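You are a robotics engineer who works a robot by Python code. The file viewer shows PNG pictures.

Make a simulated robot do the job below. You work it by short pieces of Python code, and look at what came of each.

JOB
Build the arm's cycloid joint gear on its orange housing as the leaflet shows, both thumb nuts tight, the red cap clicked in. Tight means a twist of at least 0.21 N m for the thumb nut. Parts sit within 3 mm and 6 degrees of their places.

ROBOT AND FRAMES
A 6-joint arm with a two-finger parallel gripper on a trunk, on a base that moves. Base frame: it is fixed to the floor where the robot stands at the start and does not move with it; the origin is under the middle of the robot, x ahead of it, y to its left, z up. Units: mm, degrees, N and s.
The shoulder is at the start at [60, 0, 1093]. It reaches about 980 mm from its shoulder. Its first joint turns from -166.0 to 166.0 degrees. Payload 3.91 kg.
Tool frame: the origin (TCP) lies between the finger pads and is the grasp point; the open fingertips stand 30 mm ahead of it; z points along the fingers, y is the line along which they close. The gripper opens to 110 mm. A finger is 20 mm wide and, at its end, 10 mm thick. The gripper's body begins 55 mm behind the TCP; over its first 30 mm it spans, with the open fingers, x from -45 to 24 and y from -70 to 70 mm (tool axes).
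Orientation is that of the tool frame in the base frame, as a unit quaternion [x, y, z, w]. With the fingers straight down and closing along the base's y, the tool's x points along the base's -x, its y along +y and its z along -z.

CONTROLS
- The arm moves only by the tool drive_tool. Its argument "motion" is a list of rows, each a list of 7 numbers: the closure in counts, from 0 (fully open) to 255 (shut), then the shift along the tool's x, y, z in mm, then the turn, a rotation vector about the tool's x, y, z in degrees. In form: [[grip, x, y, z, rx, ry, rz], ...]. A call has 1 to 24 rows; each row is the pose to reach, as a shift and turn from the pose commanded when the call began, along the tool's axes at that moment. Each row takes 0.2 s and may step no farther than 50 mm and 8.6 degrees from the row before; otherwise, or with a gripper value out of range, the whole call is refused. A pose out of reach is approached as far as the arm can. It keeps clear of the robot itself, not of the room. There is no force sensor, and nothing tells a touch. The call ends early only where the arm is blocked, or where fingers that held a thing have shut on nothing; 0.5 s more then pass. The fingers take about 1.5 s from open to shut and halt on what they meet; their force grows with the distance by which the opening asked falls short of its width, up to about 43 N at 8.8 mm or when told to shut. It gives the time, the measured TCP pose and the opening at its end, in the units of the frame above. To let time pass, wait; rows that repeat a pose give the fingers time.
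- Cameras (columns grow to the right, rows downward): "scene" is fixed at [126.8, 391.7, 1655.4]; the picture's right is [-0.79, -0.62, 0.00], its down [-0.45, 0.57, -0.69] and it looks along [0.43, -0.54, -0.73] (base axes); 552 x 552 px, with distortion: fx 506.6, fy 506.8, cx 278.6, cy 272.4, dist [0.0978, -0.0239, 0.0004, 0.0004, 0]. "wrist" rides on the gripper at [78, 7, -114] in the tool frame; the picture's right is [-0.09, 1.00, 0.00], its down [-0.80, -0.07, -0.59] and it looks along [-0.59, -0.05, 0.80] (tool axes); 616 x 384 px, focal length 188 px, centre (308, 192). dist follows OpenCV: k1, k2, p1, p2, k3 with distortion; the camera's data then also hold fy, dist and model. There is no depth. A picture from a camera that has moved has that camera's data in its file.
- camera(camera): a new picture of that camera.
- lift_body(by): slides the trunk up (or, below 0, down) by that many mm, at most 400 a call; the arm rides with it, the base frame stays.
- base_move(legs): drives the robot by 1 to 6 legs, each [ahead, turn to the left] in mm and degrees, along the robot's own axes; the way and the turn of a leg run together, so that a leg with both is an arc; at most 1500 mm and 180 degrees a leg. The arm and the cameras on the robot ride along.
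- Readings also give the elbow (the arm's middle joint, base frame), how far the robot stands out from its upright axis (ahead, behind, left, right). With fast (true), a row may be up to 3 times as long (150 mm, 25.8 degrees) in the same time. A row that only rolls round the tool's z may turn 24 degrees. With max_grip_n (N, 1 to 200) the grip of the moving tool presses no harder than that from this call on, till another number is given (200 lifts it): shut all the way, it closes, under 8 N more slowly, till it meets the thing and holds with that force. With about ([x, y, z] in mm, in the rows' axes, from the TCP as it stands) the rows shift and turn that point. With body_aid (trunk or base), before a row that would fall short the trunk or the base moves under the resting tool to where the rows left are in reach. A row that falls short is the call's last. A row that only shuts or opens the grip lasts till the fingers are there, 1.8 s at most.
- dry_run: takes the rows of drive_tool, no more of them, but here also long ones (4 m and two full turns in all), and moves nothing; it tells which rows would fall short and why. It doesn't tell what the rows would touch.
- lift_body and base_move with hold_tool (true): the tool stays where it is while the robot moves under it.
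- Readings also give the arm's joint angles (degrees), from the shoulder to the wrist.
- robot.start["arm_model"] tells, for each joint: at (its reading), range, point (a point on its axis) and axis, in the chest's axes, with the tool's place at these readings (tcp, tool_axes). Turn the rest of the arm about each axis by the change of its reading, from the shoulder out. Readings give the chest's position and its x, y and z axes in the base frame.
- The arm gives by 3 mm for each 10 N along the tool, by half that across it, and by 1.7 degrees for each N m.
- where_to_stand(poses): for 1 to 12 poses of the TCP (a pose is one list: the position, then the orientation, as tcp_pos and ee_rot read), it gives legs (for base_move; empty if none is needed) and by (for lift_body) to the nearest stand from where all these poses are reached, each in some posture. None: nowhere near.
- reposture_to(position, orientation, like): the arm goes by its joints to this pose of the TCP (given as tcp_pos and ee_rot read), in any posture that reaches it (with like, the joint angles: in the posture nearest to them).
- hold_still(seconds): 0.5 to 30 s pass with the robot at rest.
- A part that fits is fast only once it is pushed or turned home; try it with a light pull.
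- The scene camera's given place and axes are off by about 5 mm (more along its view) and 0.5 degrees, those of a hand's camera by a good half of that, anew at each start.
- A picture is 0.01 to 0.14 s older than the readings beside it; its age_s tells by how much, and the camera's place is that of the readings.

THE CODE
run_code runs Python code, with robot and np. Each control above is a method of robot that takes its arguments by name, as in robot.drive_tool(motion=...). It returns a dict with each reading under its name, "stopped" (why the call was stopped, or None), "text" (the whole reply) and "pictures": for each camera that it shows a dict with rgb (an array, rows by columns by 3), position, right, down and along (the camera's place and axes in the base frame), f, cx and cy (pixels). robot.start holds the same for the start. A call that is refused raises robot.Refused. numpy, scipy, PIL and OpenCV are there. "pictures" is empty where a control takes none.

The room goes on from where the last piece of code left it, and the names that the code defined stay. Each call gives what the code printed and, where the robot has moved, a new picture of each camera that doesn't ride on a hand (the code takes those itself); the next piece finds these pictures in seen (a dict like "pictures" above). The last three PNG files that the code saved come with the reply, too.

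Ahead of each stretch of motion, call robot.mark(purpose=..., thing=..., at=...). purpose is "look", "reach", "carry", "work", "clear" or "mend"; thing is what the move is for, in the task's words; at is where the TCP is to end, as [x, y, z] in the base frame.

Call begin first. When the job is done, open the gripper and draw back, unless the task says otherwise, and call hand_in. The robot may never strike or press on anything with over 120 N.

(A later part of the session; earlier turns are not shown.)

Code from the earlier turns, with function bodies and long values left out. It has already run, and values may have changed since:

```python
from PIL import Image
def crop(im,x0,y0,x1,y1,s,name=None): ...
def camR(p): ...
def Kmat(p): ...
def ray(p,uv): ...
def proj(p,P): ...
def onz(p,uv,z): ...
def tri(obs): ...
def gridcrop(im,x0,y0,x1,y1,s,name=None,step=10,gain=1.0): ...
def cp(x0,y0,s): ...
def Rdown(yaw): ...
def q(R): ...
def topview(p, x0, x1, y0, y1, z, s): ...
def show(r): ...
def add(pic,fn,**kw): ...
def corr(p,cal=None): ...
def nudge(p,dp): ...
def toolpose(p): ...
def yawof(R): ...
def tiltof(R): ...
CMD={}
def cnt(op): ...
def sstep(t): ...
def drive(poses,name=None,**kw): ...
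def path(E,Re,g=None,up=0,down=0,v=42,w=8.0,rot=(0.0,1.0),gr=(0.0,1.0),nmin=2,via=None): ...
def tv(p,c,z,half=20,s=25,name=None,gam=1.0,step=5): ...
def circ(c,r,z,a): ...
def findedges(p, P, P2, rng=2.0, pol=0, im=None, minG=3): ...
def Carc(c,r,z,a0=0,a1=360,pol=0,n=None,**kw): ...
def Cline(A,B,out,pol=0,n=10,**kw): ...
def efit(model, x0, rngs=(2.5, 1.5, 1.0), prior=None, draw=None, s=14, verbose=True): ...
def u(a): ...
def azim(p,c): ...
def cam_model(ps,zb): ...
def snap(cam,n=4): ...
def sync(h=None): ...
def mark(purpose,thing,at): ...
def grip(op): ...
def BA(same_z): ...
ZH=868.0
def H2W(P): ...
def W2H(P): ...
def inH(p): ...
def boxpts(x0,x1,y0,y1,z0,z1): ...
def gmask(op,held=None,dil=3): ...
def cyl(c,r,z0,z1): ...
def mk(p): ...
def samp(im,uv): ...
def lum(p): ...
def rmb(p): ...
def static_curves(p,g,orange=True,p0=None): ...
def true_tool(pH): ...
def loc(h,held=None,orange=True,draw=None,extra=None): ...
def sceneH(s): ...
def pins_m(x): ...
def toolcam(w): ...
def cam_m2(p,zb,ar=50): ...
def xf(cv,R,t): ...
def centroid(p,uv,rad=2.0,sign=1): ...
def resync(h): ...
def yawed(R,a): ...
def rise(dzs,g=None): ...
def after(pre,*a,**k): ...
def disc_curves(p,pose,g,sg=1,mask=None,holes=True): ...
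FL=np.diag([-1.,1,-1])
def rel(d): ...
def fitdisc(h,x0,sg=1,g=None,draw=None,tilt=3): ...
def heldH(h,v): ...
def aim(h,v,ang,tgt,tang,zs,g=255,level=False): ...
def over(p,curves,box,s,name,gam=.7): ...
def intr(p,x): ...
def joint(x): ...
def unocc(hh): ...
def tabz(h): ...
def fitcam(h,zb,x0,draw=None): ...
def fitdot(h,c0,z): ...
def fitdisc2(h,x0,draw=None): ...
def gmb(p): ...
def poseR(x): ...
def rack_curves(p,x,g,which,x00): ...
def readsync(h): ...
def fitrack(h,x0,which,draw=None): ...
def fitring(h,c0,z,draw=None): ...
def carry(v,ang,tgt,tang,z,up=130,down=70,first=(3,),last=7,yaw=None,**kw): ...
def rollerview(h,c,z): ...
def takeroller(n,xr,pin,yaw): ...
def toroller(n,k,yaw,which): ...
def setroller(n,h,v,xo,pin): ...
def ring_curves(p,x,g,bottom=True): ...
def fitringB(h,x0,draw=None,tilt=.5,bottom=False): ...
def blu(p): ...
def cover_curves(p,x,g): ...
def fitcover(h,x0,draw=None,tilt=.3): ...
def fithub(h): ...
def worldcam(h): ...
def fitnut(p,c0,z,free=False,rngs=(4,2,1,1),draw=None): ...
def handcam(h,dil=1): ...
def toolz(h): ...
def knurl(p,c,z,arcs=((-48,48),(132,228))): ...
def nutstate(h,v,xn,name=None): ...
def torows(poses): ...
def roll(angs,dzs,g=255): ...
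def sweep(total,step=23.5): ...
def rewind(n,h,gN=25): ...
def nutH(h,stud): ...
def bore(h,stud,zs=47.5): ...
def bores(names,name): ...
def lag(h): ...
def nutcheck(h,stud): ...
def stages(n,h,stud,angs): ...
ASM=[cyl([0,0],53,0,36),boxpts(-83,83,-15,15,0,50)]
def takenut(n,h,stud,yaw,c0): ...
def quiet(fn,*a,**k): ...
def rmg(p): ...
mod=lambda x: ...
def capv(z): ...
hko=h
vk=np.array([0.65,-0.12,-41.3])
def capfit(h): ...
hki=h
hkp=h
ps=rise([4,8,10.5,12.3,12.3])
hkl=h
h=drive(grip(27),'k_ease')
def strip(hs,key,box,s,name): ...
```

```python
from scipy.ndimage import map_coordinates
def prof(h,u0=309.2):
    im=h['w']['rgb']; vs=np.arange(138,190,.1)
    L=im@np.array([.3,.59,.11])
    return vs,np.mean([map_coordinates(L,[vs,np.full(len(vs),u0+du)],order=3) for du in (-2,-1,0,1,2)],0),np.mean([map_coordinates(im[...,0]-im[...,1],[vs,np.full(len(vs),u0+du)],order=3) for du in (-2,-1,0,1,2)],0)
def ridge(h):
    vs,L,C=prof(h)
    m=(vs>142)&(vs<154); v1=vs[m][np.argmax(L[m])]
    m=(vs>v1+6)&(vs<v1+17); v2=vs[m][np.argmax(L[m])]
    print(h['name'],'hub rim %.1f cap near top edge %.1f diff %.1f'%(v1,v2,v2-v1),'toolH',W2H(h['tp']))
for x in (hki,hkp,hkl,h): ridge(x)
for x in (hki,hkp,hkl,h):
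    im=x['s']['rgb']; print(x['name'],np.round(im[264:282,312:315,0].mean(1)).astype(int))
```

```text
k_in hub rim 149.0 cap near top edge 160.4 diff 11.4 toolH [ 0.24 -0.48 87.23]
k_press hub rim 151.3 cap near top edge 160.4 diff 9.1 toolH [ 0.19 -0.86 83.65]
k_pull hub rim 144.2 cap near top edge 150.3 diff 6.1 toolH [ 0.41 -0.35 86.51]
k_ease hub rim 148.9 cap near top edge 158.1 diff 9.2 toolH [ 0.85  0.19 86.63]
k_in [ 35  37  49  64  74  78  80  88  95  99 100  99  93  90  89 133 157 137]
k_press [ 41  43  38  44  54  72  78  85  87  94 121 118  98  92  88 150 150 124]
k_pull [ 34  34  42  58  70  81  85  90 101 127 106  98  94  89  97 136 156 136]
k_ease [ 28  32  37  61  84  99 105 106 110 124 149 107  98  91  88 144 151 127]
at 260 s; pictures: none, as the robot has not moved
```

```python
hke=h
ps=rise([2.0]); ps.append((ps[-1][0],ps[-1][1],255.)); ps+=rise([4.5,10,16,19],255.)
mark('mend','red cap',ps[-1][0])
h=drive(ps,'k_clear')
capfit(h)
p=loc(h,held=[cyl([1,0],12.5,-42,-21)],extra=ASM,orange=False)
print(heldH(h,vk))
strip([hko,hke,h],'w',(288,136,332,190),12,'c.png')
strip([hko,hke,h],'s',(298,258,324,290),20,'s.png')
```

```text
k_clear t 262.1 tool [ 506.45 -185.75  974.03] yaw 4.95 tilt [-0.27 -0.24] | minus cmd [ 1.4  -1.26  0.93] [-0.13  0.16 -0.01] | read [-1.65  1.35  1.37] open 20.1 J [-31.6, 3.0, 0.0, 127.3, 0.0, 49.9, 30.3] chest z 992.9
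fit [-2.39  0.3   9.94 13.01] sd [0.06 0.02 0.04 0.24] n 60 med 0.053
fit [-0.27 -1.04 -0.29  0.1   0.22 -0.01] sd [0.74 0.42 0.14 0.1  0.16 0.04] n 138 med 0.136
true tool [ 505.55 -185.12  973.85] inH [  0.83  -0.03 105.85] yaw 4.95 tilt [-0.2 -0. ] minus cmd [ 0.49 -0.63  0.75] read-true [-0.75  0.72  1.55]
[ 0.94  0.48 64.55]
at 262 s; pictures: scene, c.png, s.png
```

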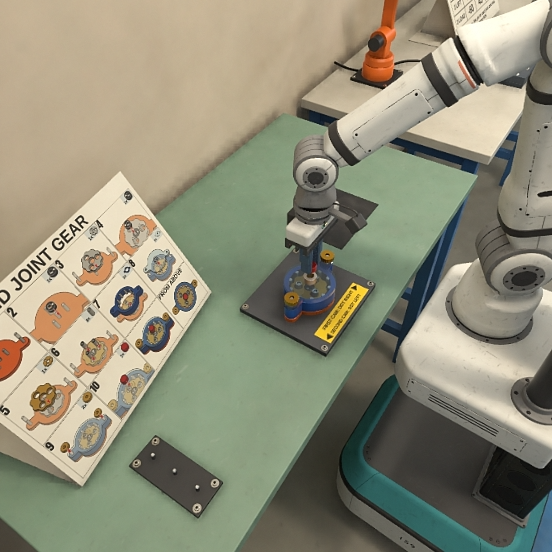

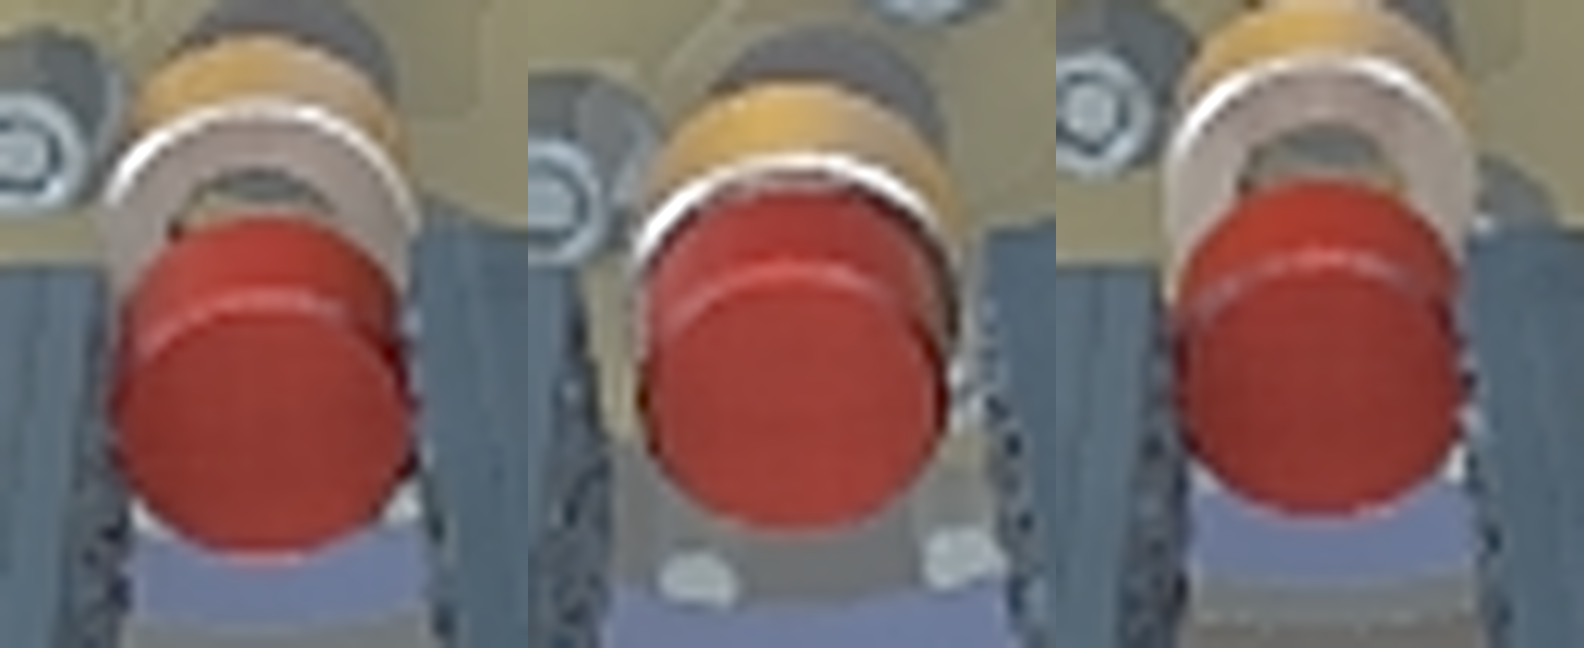

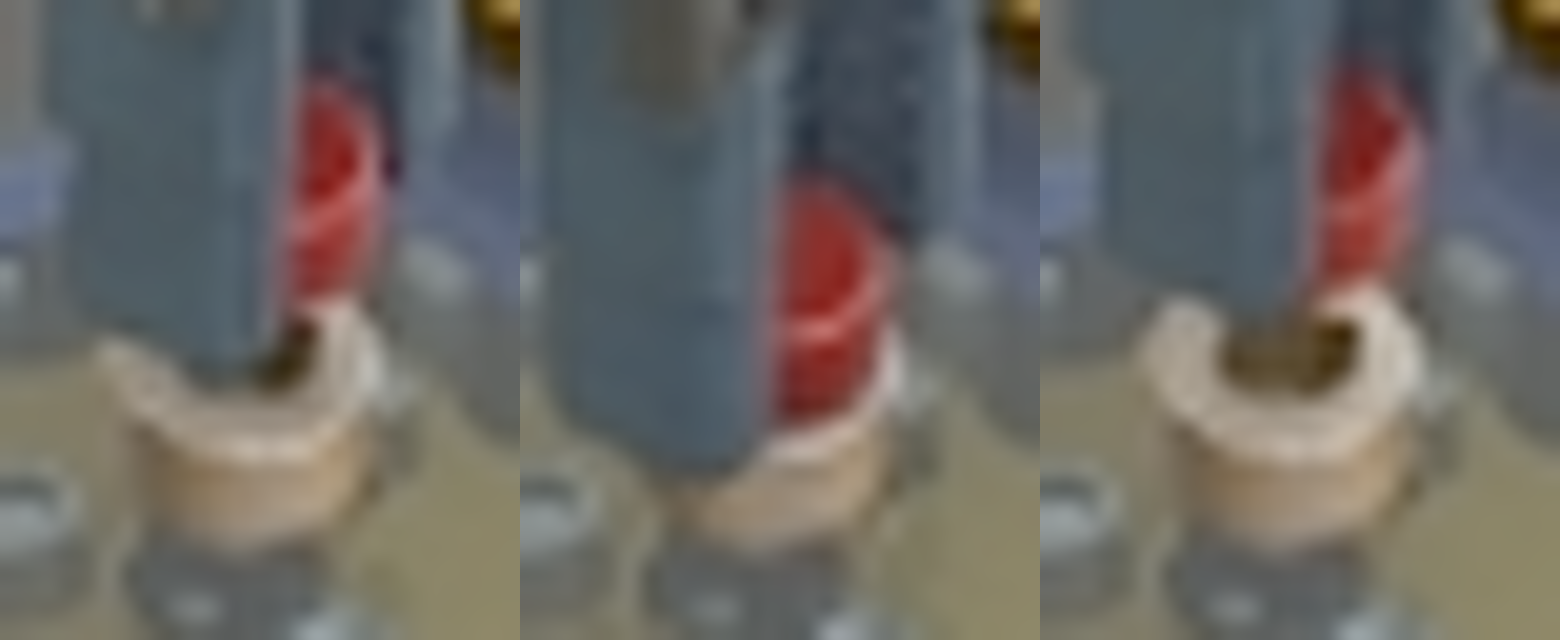

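```python
hkc=h
vk=np.array([0.45,0.1,-46.3])
ps=rise([-4,-8,-11.5,-14.5,-17.5,-21,-25,-28,-30,-30,-30])
mark('work','red cap',CMD['p']+[0,0,-16.5])
h=drive(ps,'k_press2')
capfit(h)
p=loc(h,held=[cyl([1,0],12.5,-42,-21)],extra=ASM,orange=False)
print(heldH(h,vk))
strip([hkp,hke,h],'w',(288,136,332,190),12,'c.png')
strip([hkp,hke,h],'s',(298,258,324,290),20,'s.png')
```

```text
k_press2 t 264.7 tool [ 505.27 -184.38  953.38] yaw 4.99 tilt [-0.02 -0.02] | minus cmd [ 0.21  0.12 10.28] [ 0.09 -0.1   0.03] | read [-0.27 -0.42 -0.28] open 20.1 J [-31.7, 5.1, 0.0, 128.9, 0.0, 45.9, 30.4] chest z 993.1
fit [-1.49  0.03 10.75 10.51] sd [0.14 0.06 0.11 0.6 ] n 60 med 0.120
fit [ 0.42  0.35 -0.91  0.02  0.09  0.01] sd [0.56 0.31 0.1  0.08 0.13 0.03] n 133 med 0.126
true tool [ 505.67 -184.57  952.49] inH [ 0.28  0.14 84.49] yaw 5.00 tilt [-0.01  0.07] minus cmd [ 0.61 -0.07  9.39] read-true [-0.67 -0.23  0.61]
[ 0.12  0.59 38.19]
at 265 s; pictures: scene, c.png, s.png
```

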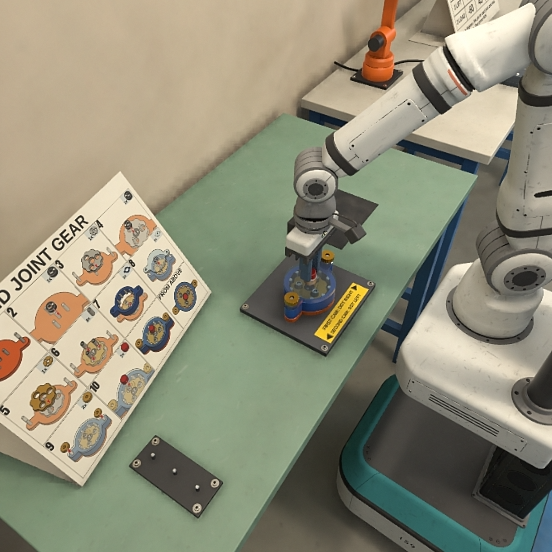

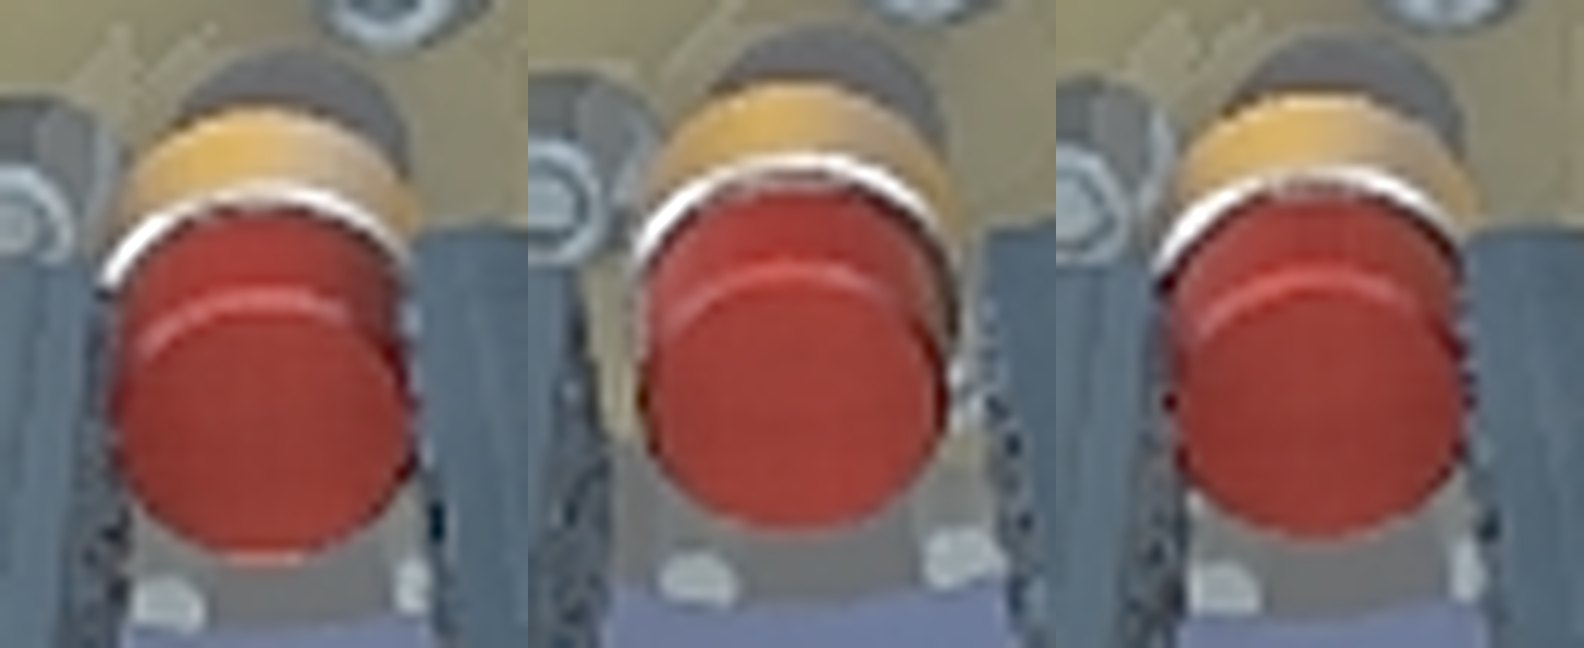

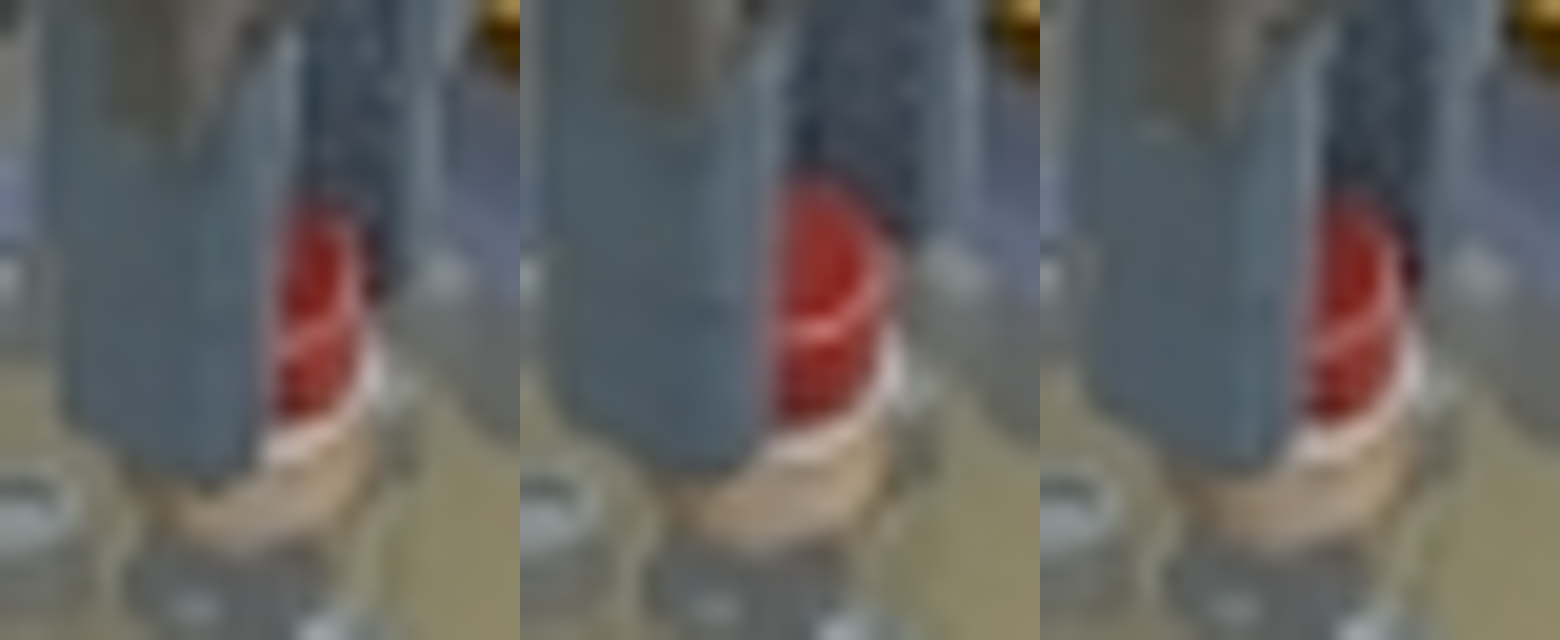

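```python
hkp2=h
ps=rise([4,7.5,9.6,10.7,10.7])
mark('work','red cap',ps[-1][0])
h=drive(ps,'k_pull2')
capfit(h)
p=loc(h,held=[cyl([1,0],12.5,-42,-21)],extra=ASM,orange=False)
strip([hkp2,h,hkl],'w',(288,136,332,190),12,'c.png')
strip([hkp2,h,hkl],'s',(298,258,324,290),20,'s.png')
def ridge(h):
    vs,L,C=prof(h)
    B=np.mean([map_coordinates(h['w']['rgb'][...,2],[vs,np.full(len(vs),309.2+du)],order=3) for du in (-4,-3,-2,-1,0,1,2,3,4)],0)
    m=(vs>142)&(vs<154); v1=vs[m][np.argmax(B[m])]
    m=(vs>v1+6)&(vs<v1+17); v2=vs[m][np.argmax(B[m])]
    print(h['name'],'hub rim %.1f cap near top edge %.1f diff %.1f'%(v1,v2,v2-v1),'toolH',W2H(h['tp']))
for x in (hki,hkp,hkl,hke,hkc,hkp2,h): ridge(x)
for x in (hkp,hkl,hke,hkp2,h):
    im=x['s']['rgb']; print(x['name'],np.round(im[264:282,312:315,0].mean(1)).astype(int))
```

```text
k_pull2 t 265.8 tool [ 506.48 -185.76  955.29] yaw 4.86 tilt [-0.01 -0.13] | minus cmd [ 1.42 -1.26  1.49] [-0.02 -0.11 -0.09] | read [-0.98 -0.04  0.11] open 19.9 J [-31.7, 4.8, 0.0, 128.8, 0.0, 46.5, 30.4] chest z 992.3
fit [-0.95  0.   10.79 10.91] sd [0.25 0.13 0.21 1.16] n 60 med 0.206
fit [-0.52 -0.74  0.13 -0.07  0.23  0.11] sd [0.69 0.35 0.11 0.09 0.16 0.03] n 134 med 0.133
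true tool [ 505.52 -184.72  955.3 ] inH [ 0.42 -0.02 87.3 ] yaw 4.97 tilt [-0.1   0.09] minus cmd [ 0.47 -0.22  1.5 ] read-true [-0.02 -1.08  0.1 ]
k_in hub rim 149.3 cap near top edge 160.6 diff 11.3 toolH [ 0.24 -0.48 87.23]
k_press hub rim 151.7 cap near top edge 160.6 diff 8.9 toolH [ 0.19 -0.86 83.65]
k_pull hub rim 149.8 cap near top edge 160.6 diff 10.8 toolH [ 0.41 -0.35 86.51]
k_ease hub rim 149.0 cap near top edge 158.2 diff 9.2 toolH [ 0.85  0.19 86.63]
k_clear hub rim 144.8 cap near top edge 157.1 diff 12.3 toolH [  0.83  -0.03 105.85]
k_press2 hub rim 150.0 cap near top edge 158.9 diff 8.9 toolH [ 0.28  0.14 84.49]
k_pull2 hub rim 148.9 cap near top edge 159.3 diff 10.4 toolH [ 0.42 -0.02 87.3 ]
k_press [ 41  43  38  44  54  72  78  85  87  94 121 118  98  92  88 150 150 124]
k_pull [ 34  34  42  58  70  81  85  90 101 127 106  98  94  89  97 136 156 136]
k_ease [ 28  32  37  61  84  99 105 106 110 124 149 107  98  91  88 144 151 127]
k_press2 [ 32  27  26  40  56  74  82  86  91 100 122 114  97  94  92 150 149 124]
k_pull2 [ 31  29  36  53  68  80  85  89  98 130 121 107 103  91  82 134 157 136]
at 266 s; pictures: scene, c.png, s.png
```

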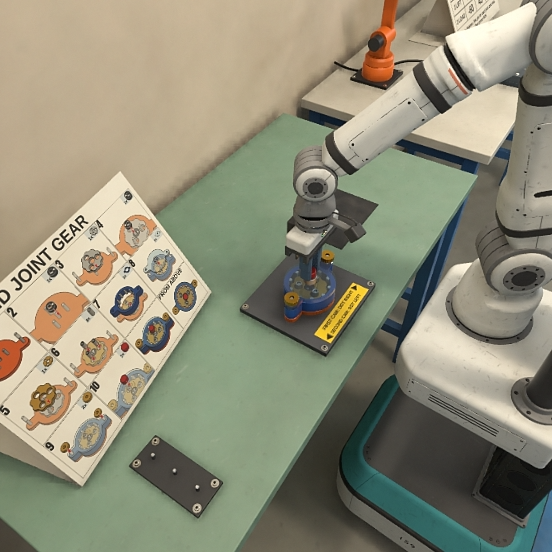

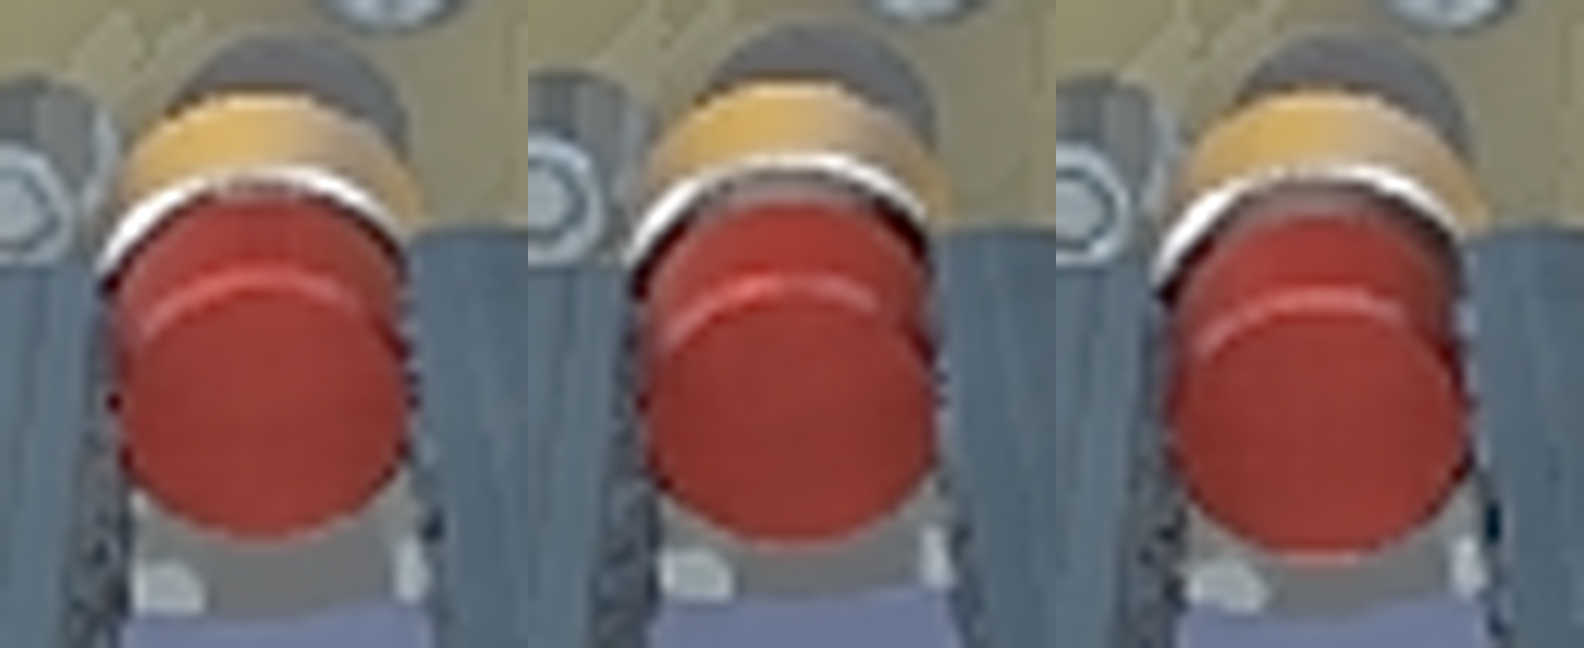

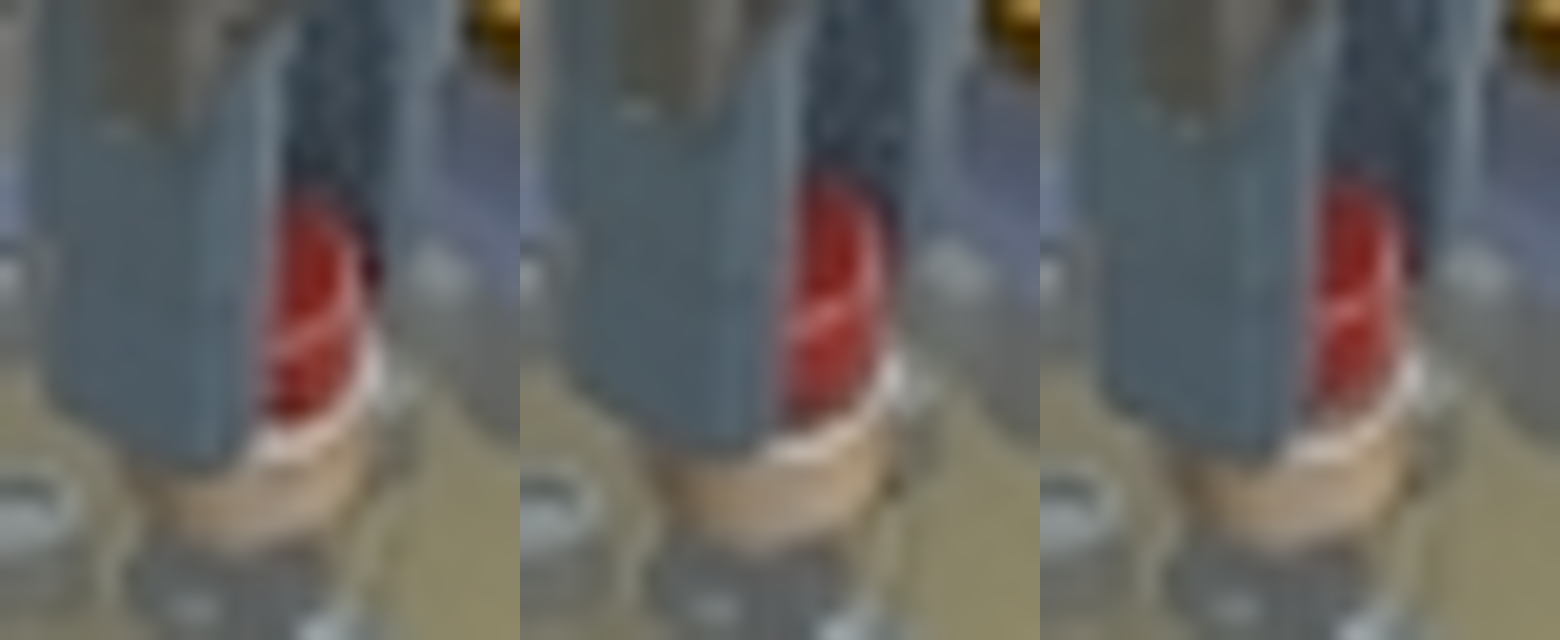

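```python
hkl2=h
z0=CMD['p'][2]-ZH; print(z0)
zs=[90,96,101,102,98,93,88.5,85,82,79,76.5,75,75,75,78,80.5,82]
ps=rise([z-z0 for z in zs])
mark('mend','red cap',np.r_[CMD['p'][:2],ZH+84.3])
h=drive(ps,'k_press3')
p=loc(h,held=[cyl([1,0],12.5,-42,-21)],extra=ASM,orange=False)
strip([hkp2,hkl2,h],'w',(288,136,332,190),12,'c.png')
strip([hkp2,hkl2,h],'s',(298,258,324,290),20,'s.png')
for x in (hkp,hke,hkp2,hkl2,h): ridge(x)
for x in (hkp,hke,hkp2,hkl2,h):
    im=x['s']['rgb']; print(x['name'],np.round(im[264:282,312:315,0].mean(1)).astype(int))
```

```text
85.80105197966316
k_press3 t 269.5 tool [ 505.08 -185.26  952.35] yaw 4.95 tilt [-0.11 -0.04] | minus cmd [ 0.03 -0.76  2.35] [ 0.07 -0.01 -0.01] | read [-0.58  1.76  0.45] open 20.3 J [-31.7, 5.1, 0.0, 129.1, 0.0, 45.9, 30.3] chest z 992.0
fit [ 0.01  0.34 -0.97  0.09  0.17  0.07] sd [0.66 0.35 0.11 0.1  0.15 0.04] n 134 med 0.140
true tool [ 505.57 -184.79  951.49] inH [ 0.5   0.02 83.49] yaw 5.02 tilt [-0.03  0.14] minus cmd [ 0.51 -0.29  1.49] read-true [-1.07  1.29  1.31]
k_press hub rim 151.7 cap near top edge 160.6 diff 8.9 toolH [ 0.19 -0.86 83.65]
k_ease hub rim 149.0 cap near top edge 158.2 diff 9.2 toolH [ 0.85  0.19 86.63]
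k_press2 hub rim 150.0 cap near top edge 158.9 diff 8.9 toolH [ 0.28  0.14 84.49]
k_pull2 hub rim 148.9 cap near top edge 159.3 diff 10.4 toolH [ 0.42 -0.02 87.3 ]
k_press3 hub rim 150.9 cap near top edge 159.6 diff 8.7 toolH [ 0.5   0.02 83.49]
k_press [ 41  43  38  44  54  72  78  85  87  94 121 118  98  92  88 150 150 124]
k_ease [ 28  32  37  61  84  99 105 106 110 124 149 107  98  91  88 144 151 127]
k_press2 [ 32  27  26  40  56  74  82  86  91 100 122 114  97  94  92 150 149 124]
k_pull2 [ 31  29  36  53  68  80  85  89  98 130 121 107 103  91  82 134 157 136]
k_press3 [ 28  29  34  39  59  80  88  91  95 103 124 116  98  93  93 147 150 123]
at 270 s; pictures: scene, c.png, s.png
```

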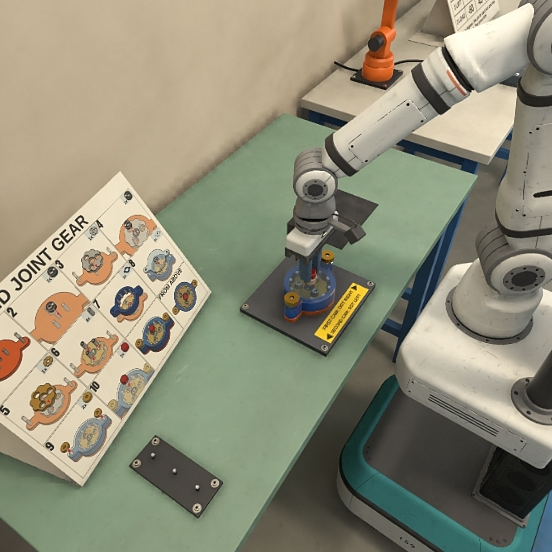

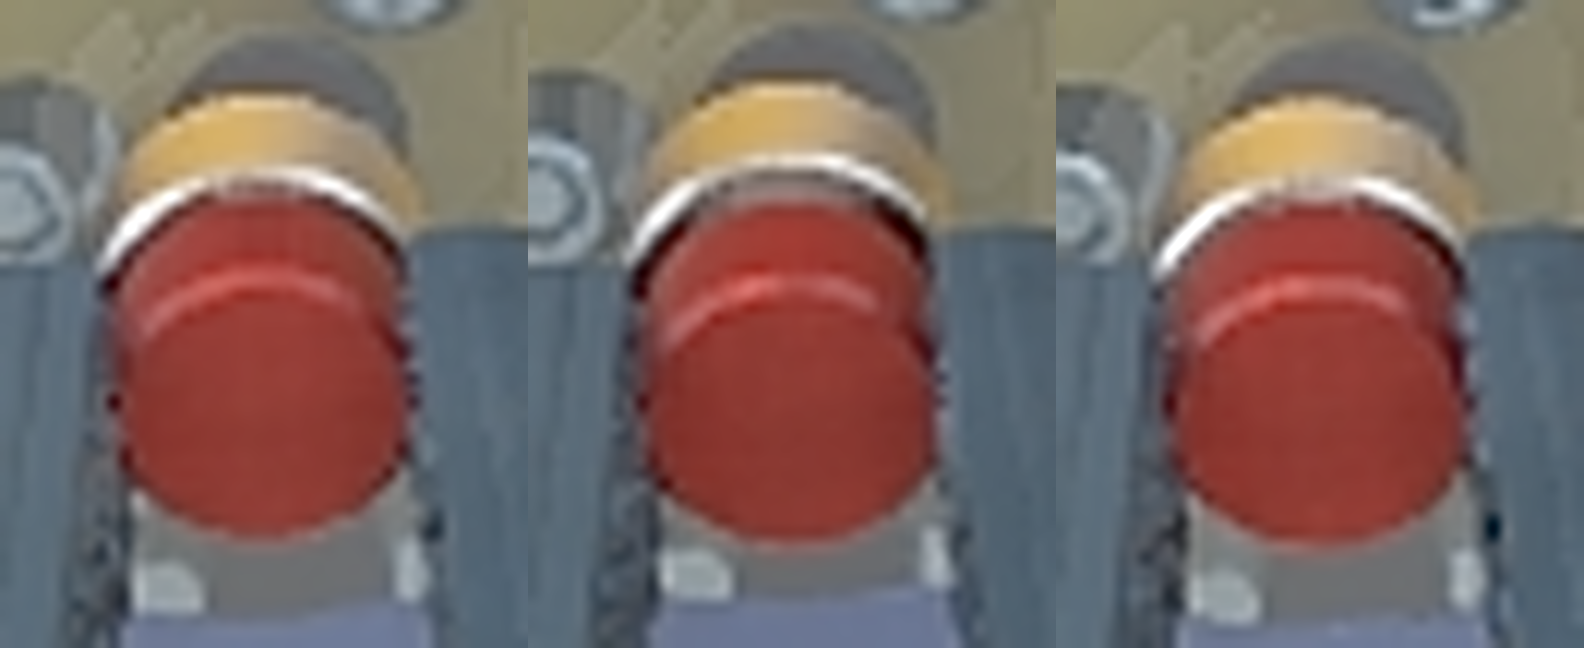

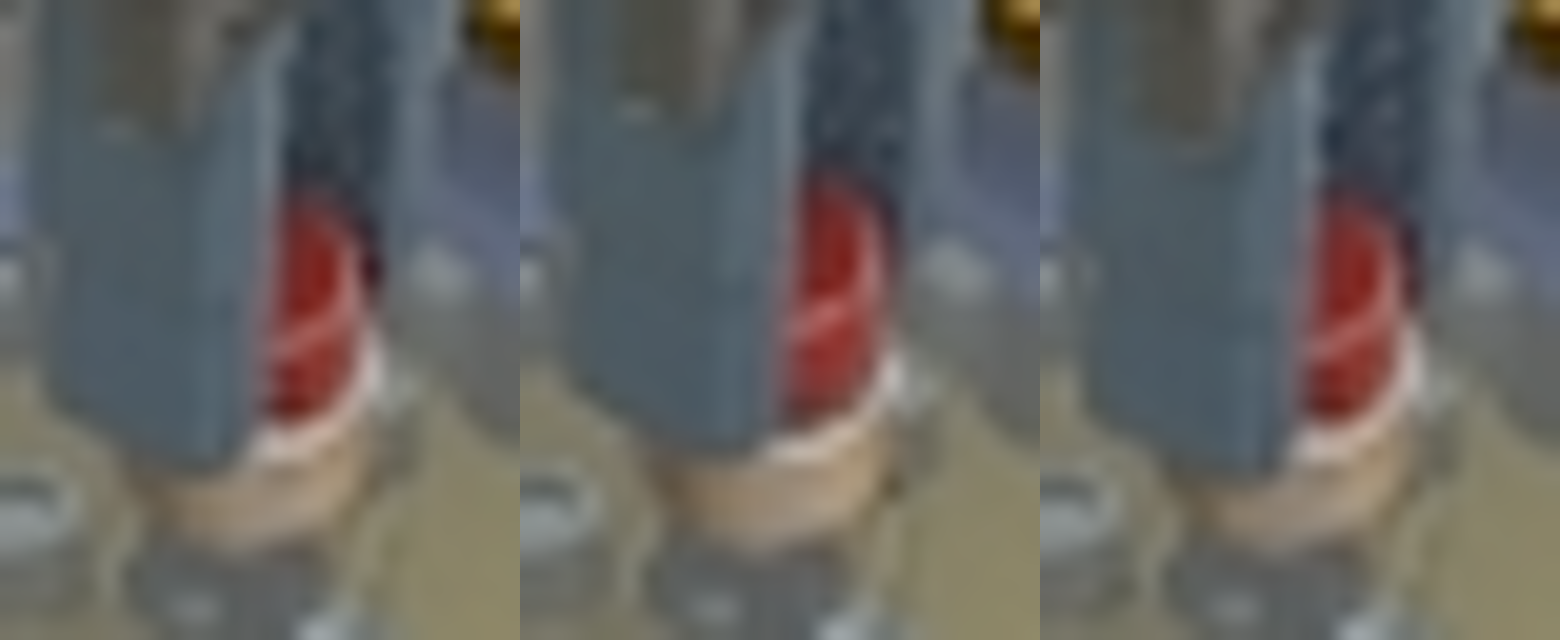

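```python
hkp3=h
ps=rise([0,0,0,0,0,.7,1.6,2.8,4,5])
mark('work','red cap',ps[-1][0])
h=drive(ps,'k_pull3',max_grip_n=3)
print(h['r']['text'])
p=loc(h,held=[cyl([1,0],12.5,-42,-21)],extra=ASM,orange=False)
strip([hke,hkp3,h],'w',(288,136,332,190),12,'c.png')
strip([hke,hkp3,h],'s',(298,258,324,290),20,'s.png')
for x in (hke,hkp3,h): ridge(x)
for x in (hke,hkp3,h):
    im=x['s']['rgb']; print(x['name'],np.round(im[264:282,312:315,0].mean(1)).astype(int))
```

```text
k_pull3 t 272.0 tool [ 505.63 -184.79  955.49] yaw 5.00 tilt [-0.08  0.01] | minus cmd [ 0.58 -0.3   0.49] [ 0.12 -0.03  0.04] | read [ 0.07 -0.81  1.51] open 21.2 J [-31.7, 4.6, 0.0, 128.8, 0.0, 46.6, 30.2] chest z 992.3
time: 272.0
tcp_pos: [505.7, -185.6, 957.0]
ee_rot: [-0.044, 0.999, -0.001, 0.0]
opening: 21.2
joint angles: [-31.7, 4.6, 0.0, 128.8, 0.0, 46.6, 30.2]
elbow: [263.1, -353.2, 1388.5]
joints allow a turn about the tool's z of: [140.0, -200.0]
trunk travel left (down, up): [-418.0, 192.0]
robot x, y, heading: [151.8, -399.5, 3.3]
stands out: [429.0, 260.0, 263.0, 263.0]
chest position: [147.8, -399.4, 992.3]
chest axes: [[0.998, 0.0637, 0.0], [-0.0637, 0.998, 0.0], [0.0, 0.0, 1.0]]
fit [ 0.26 -0.25  0.64  0.03  0.05  0.1 ] sd [0.7  0.4  0.12 0.11 0.16 0.04] n 134 med 0.145
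true tool [ 505.46 -184.83  956.17] inH [ 0.53 -0.09 88.17] yaw 5.10 tilt [-0.06  0.06] minus cmd [ 0.4  -0.33  1.17] read-true [ 0.24 -0.77  0.83]
k_ease hub rim 149.0 cap near top edge 158.2 diff 9.2 toolH [ 0.85  0.19 86.63]
k_press3 hub rim 150.9 cap near top edge 159.6 diff 8.7 toolH [ 0.5   0.02 83.49]
k_pull3 hub rim 148.6 cap near top edge 159.2 diff 10.6 toolH [ 0.53 -0.09 88.17]
k_ease [ 28  32  37  61  84  99 105 106 110 124 149 107  98  91  88 144 151 127]
k_press3 [ 28  29  34  39  59  80  88  91  95 103 124 116  98  93  93 147 150 123]
k_pull3 [ 25  31  55  78  89  93  95  98 107 118 101 101  94  96  96 132 158 138]
at 272 s; pictures: scene, c.png, s.png
```

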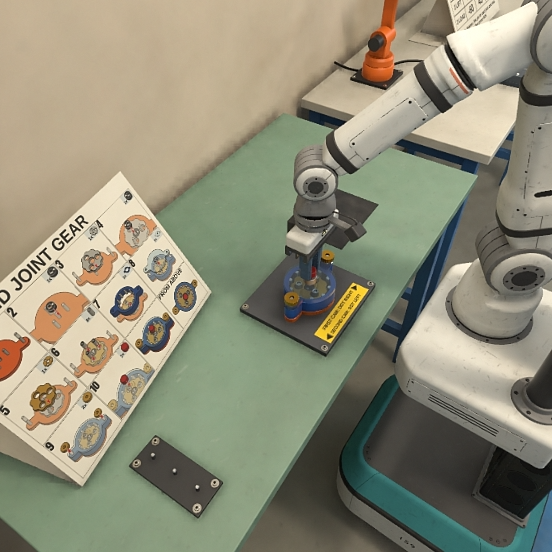

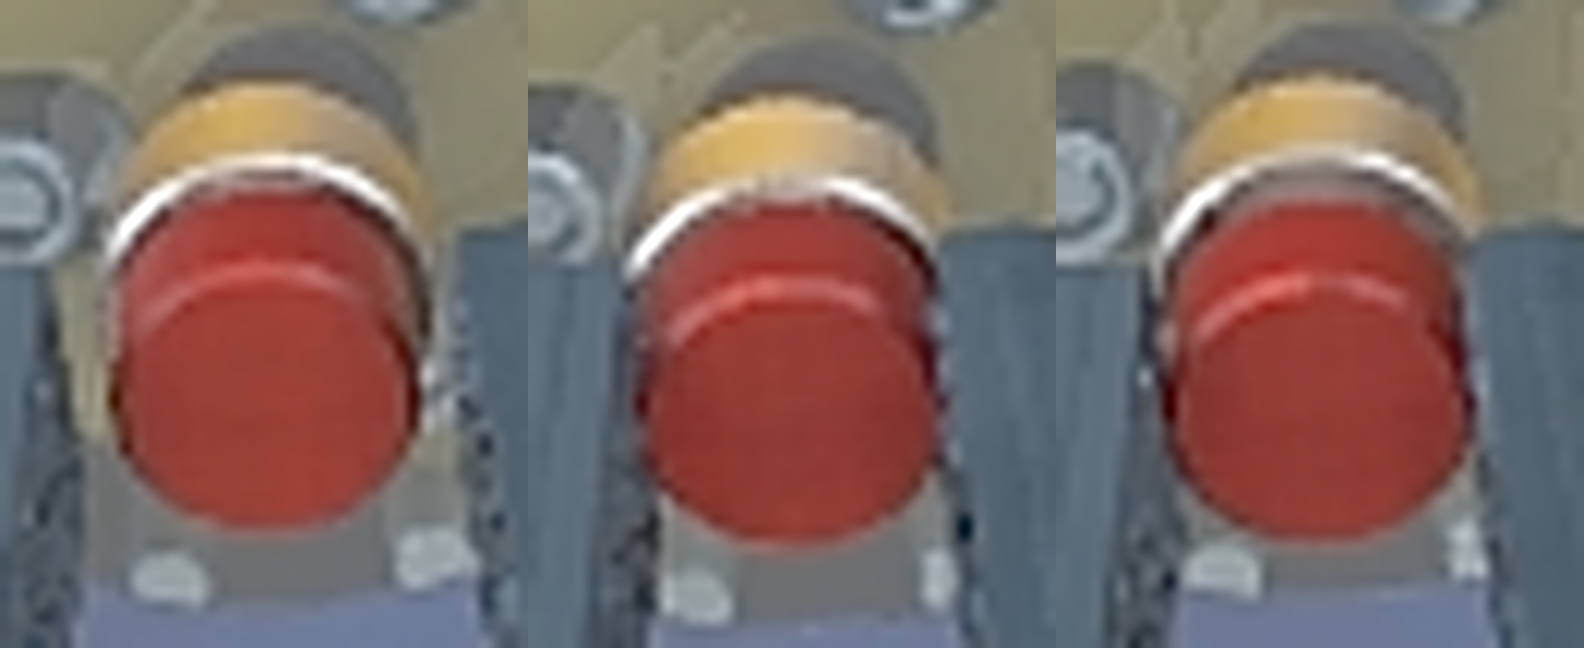

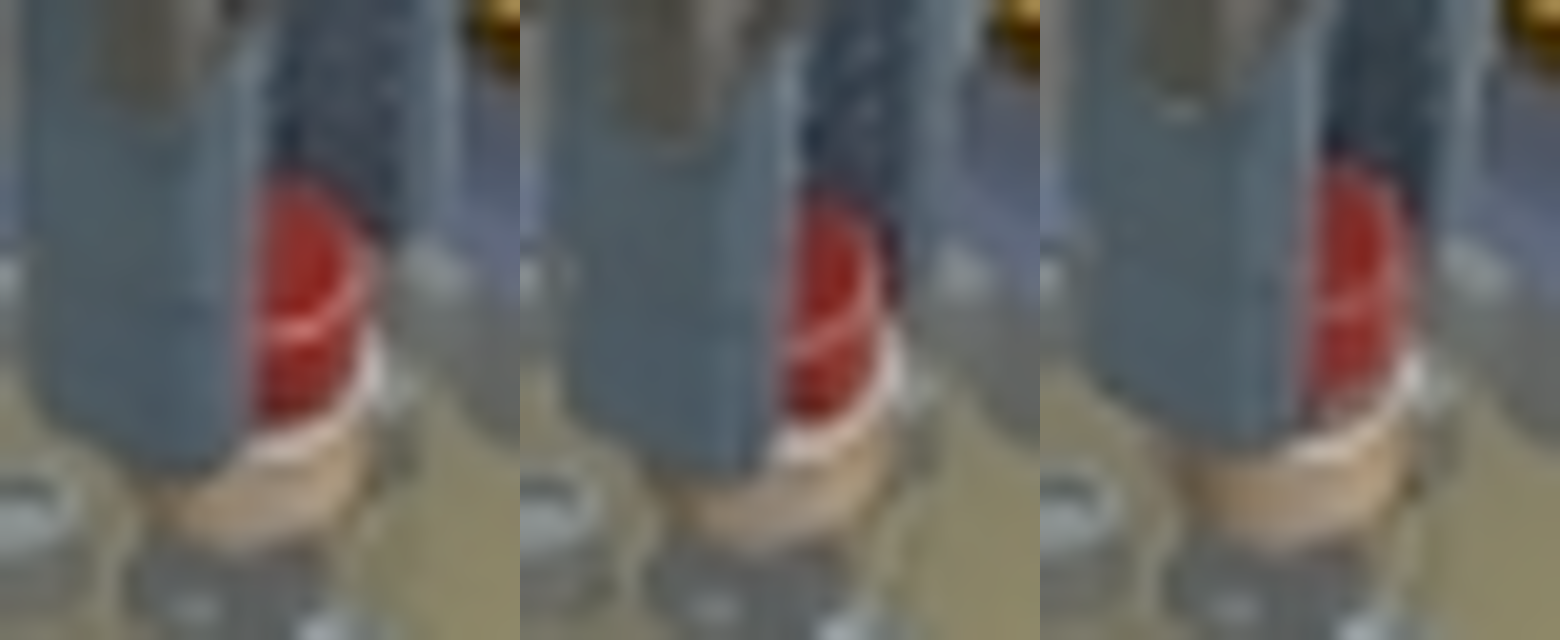

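```python
hkl3=h
z0=CMD['p'][2]-ZH; print(z0)
P0=CMD['p'].copy(); R0=CMD['R']
def at(z,g,da=0): return (np.r_[P0[:2],ZH+z]+R0@FL@np.array([da,0,0.]),R0,float(g))
ps=[at(z,255) for z in (89,95,101,101.5,96,90,86,83.8,83)]+[at(83,cnt(28))]+[at(88,cnt(28)),at(96,cnt(28),-.7),at(100.5,cnt(28),-1.4),at(101,cnt(28),-1.4),at(101,255,-1.4)]
mark('mend','red cap',ps[-1][0])
h=drive(ps,'k_top',max_grip_n=200)
p=loc(h,held=[cyl([1,0],12.5,-42,-21)],extra=ASM,orange=False)
strip([hke,h],'w',(280,130,340,190),12,'c.png')
strip([hke,h],'s',(294,254,326,290),20,'s.png')
```

```text
87.0
k_top t 276.3 tool [ 505.69 -185.04  970.22] yaw 4.96 tilt [-0.06  0.07] | minus cmd [ 2.03 -0.42  1.22] [ 0.17 -0.06  0.01] | read [-1.69  0.04  0.88] open 0.0 J [-31.7, 3.2, 0.0, 127.9, 0.0, 48.9, 30.3] chest z 992.2
fit [ 0.27 -0.66 -0.4  -0.02  0.04  0.17] sd [0.48 0.27 0.11 0.07 0.11 0.03] n 143 med 0.115
true tool [ 505.01 -185.06  969.8 ] inH [  0.72  -0.55 101.8 ] yaw 5.13 tilt [-0.08  0.1 ] minus cmd [ 1.35 -0.44  0.79] read-true [-1.01  0.06  1.3 ]
at 276 s; pictures: scene, c.png, s.png
```

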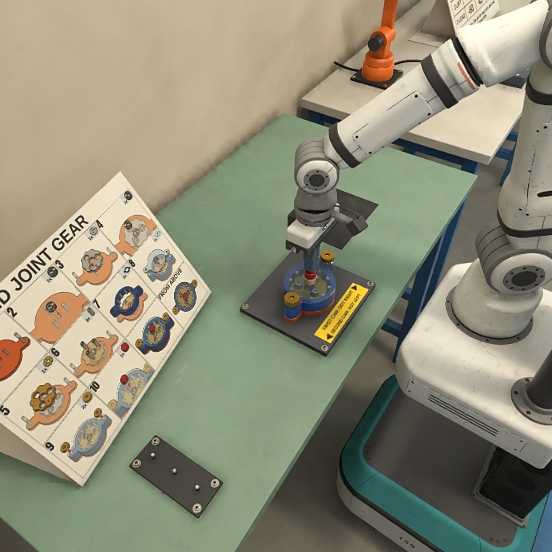

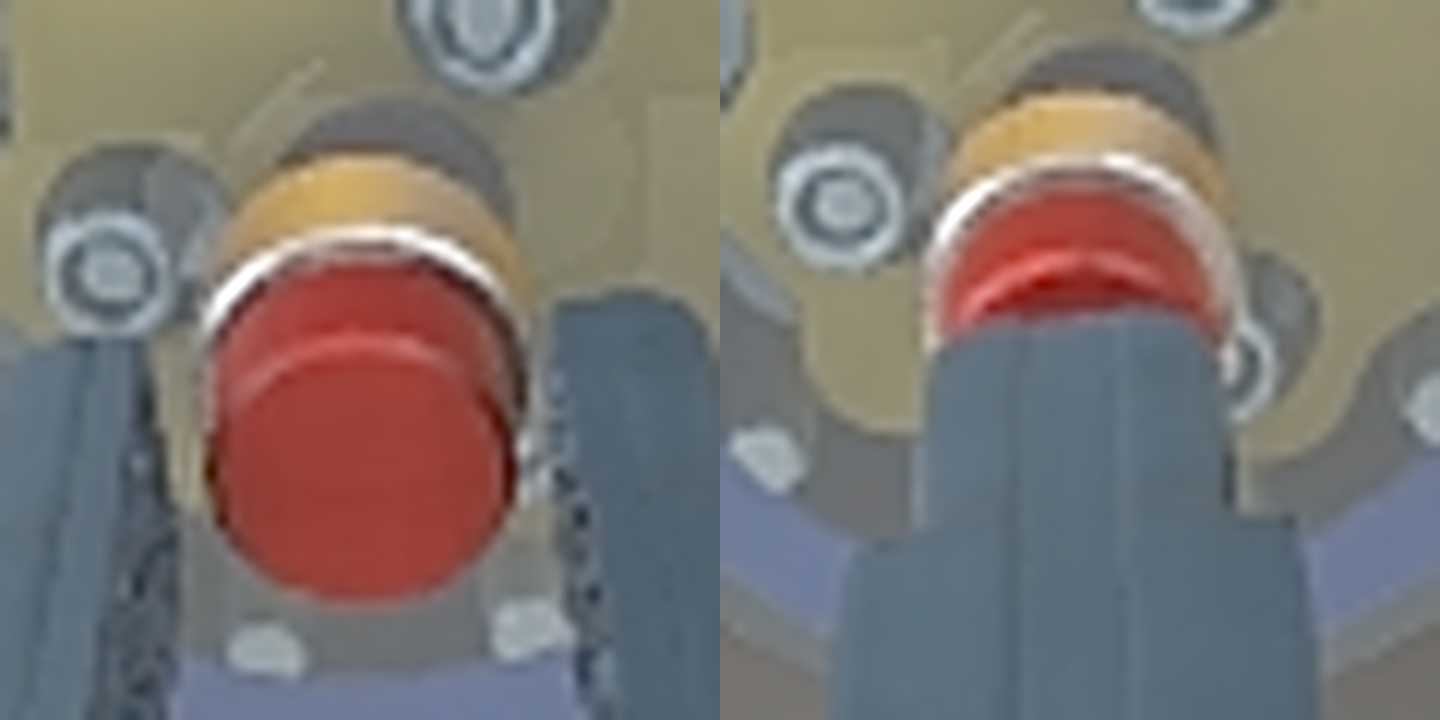

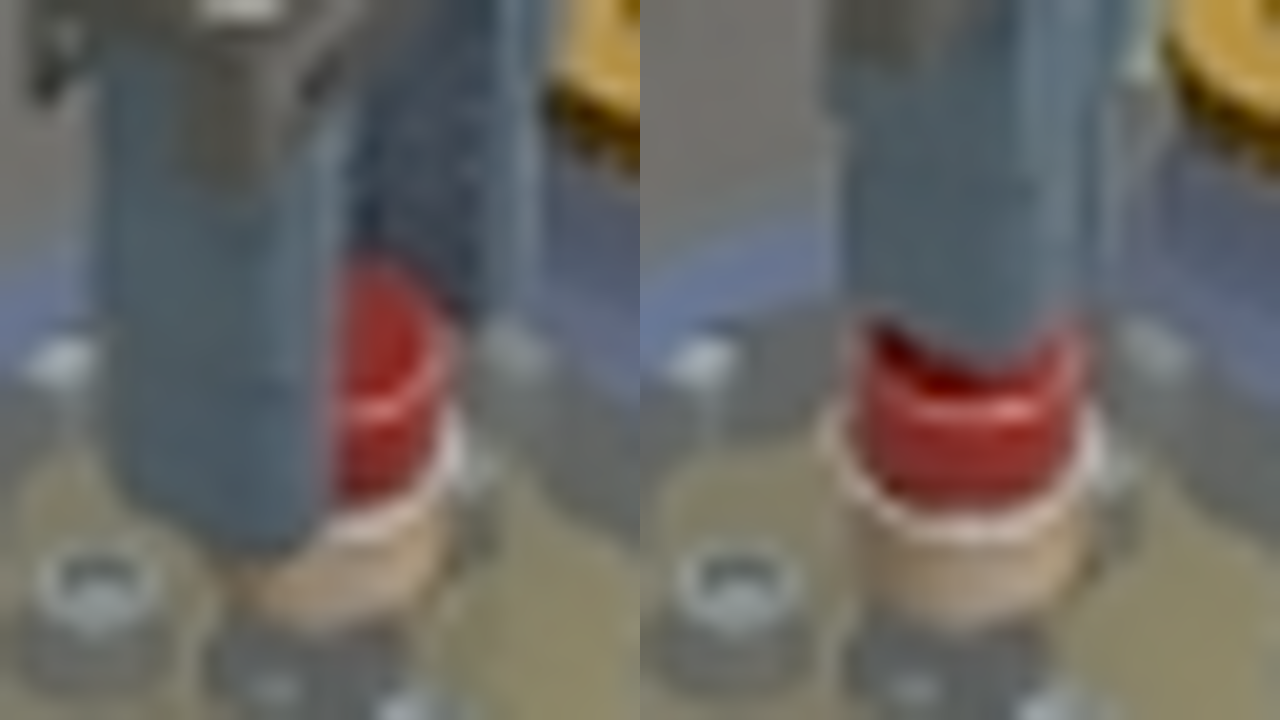

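```python
hkt=h
ps=[at(z,255,-1.4) for z in (97.5,95,92.5,89,85.5,82,79.5,77.5,77.5,77.5)]
mark('work','red cap',at(95,255,-1.4)[0])
h=drive(ps,'k_push')
print(h['r']['text'])
p=loc(h,held=[cyl([1,0],12.5,-46,-21)],extra=ASM,orange=False)
strip([hkt,h],'w',(280,130,340,190),12,'c.png')
strip([hkt,h],'s',(294,254,326,290),20,'s.png')
for x in (hke,hkp3,hkt,h):
    im=x['s']['rgb']; print(x['name'],np.round(im[264:282,312:315,0].mean(1)).astype(int))
```

```text
k_push t 278.4 tool [ 503.9  -186.03  964.83] yaw 5.03 tilt [0.46 0.38] | minus cmd [ 0.24 -1.41 19.32] [ 0.48 -0.57  0.08] | read [-0.1   0.83 -0.53] open 0.0 J [-31.7, 3.9, 0.0, 128.5, 0.0, 47.2, 30.2] chest z 993.0
time: 278.4
tcp_pos: [503.8, -185.2, 964.3]
ee_rot: [-0.045, 0.999, 0.001, 0.004]
opening: 0.0
joint angles: [-31.7, 3.9, 0.0, 128.5, 0.0, 47.2, 30.2]
elbow: [259.8, -359.0, 1389.2]
joints allow a turn about the tool's z of: [140.0, -200.0]
trunk travel left (down, up): [-418.0, 192.0]
robot x, y, heading: [151.8, -399.5, 3.3]
stands out: [426.0, 260.0, 263.0, 263.0]
chest position: [145.3, -400.7, 993.0]
chest axes: [[0.998, 0.0637, 0.0022], [-0.0637, 0.998, 0.0011], [-0.0021, -0.0013, 1.0]]
fit [-0.27  0.46 -1.54 -0.07  0.01  0.07] sd [0.52 0.29 0.12 0.07 0.12 0.03] n 144 med 0.135
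true tool [ 504.2  -185.62  963.19] inH [ 1.2  -1.41 95.19] yaw 5.11 tilt [0.39 0.38] minus cmd [ 0.54 -1.   17.68] read-true [-0.4   0.42  1.11]
k_ease [ 28  32  37  61  84  99 105 106 110 124 149 107  98  91  88 144 151 127]
k_press3 [ 28  29  34  39  59  80  88  91  95 103 124 116  98  93  93 147 150 123]
k_top [ 57  59  57  58  59  65  75  84  95 112 158 114 109 103  97 146 157 134]
k_push [ 58  55  54  56  57  57  57  59  68  82 100 101 105 102  99 148 156 132]
at 278 s; pictures: scene, c.png, s.png
```

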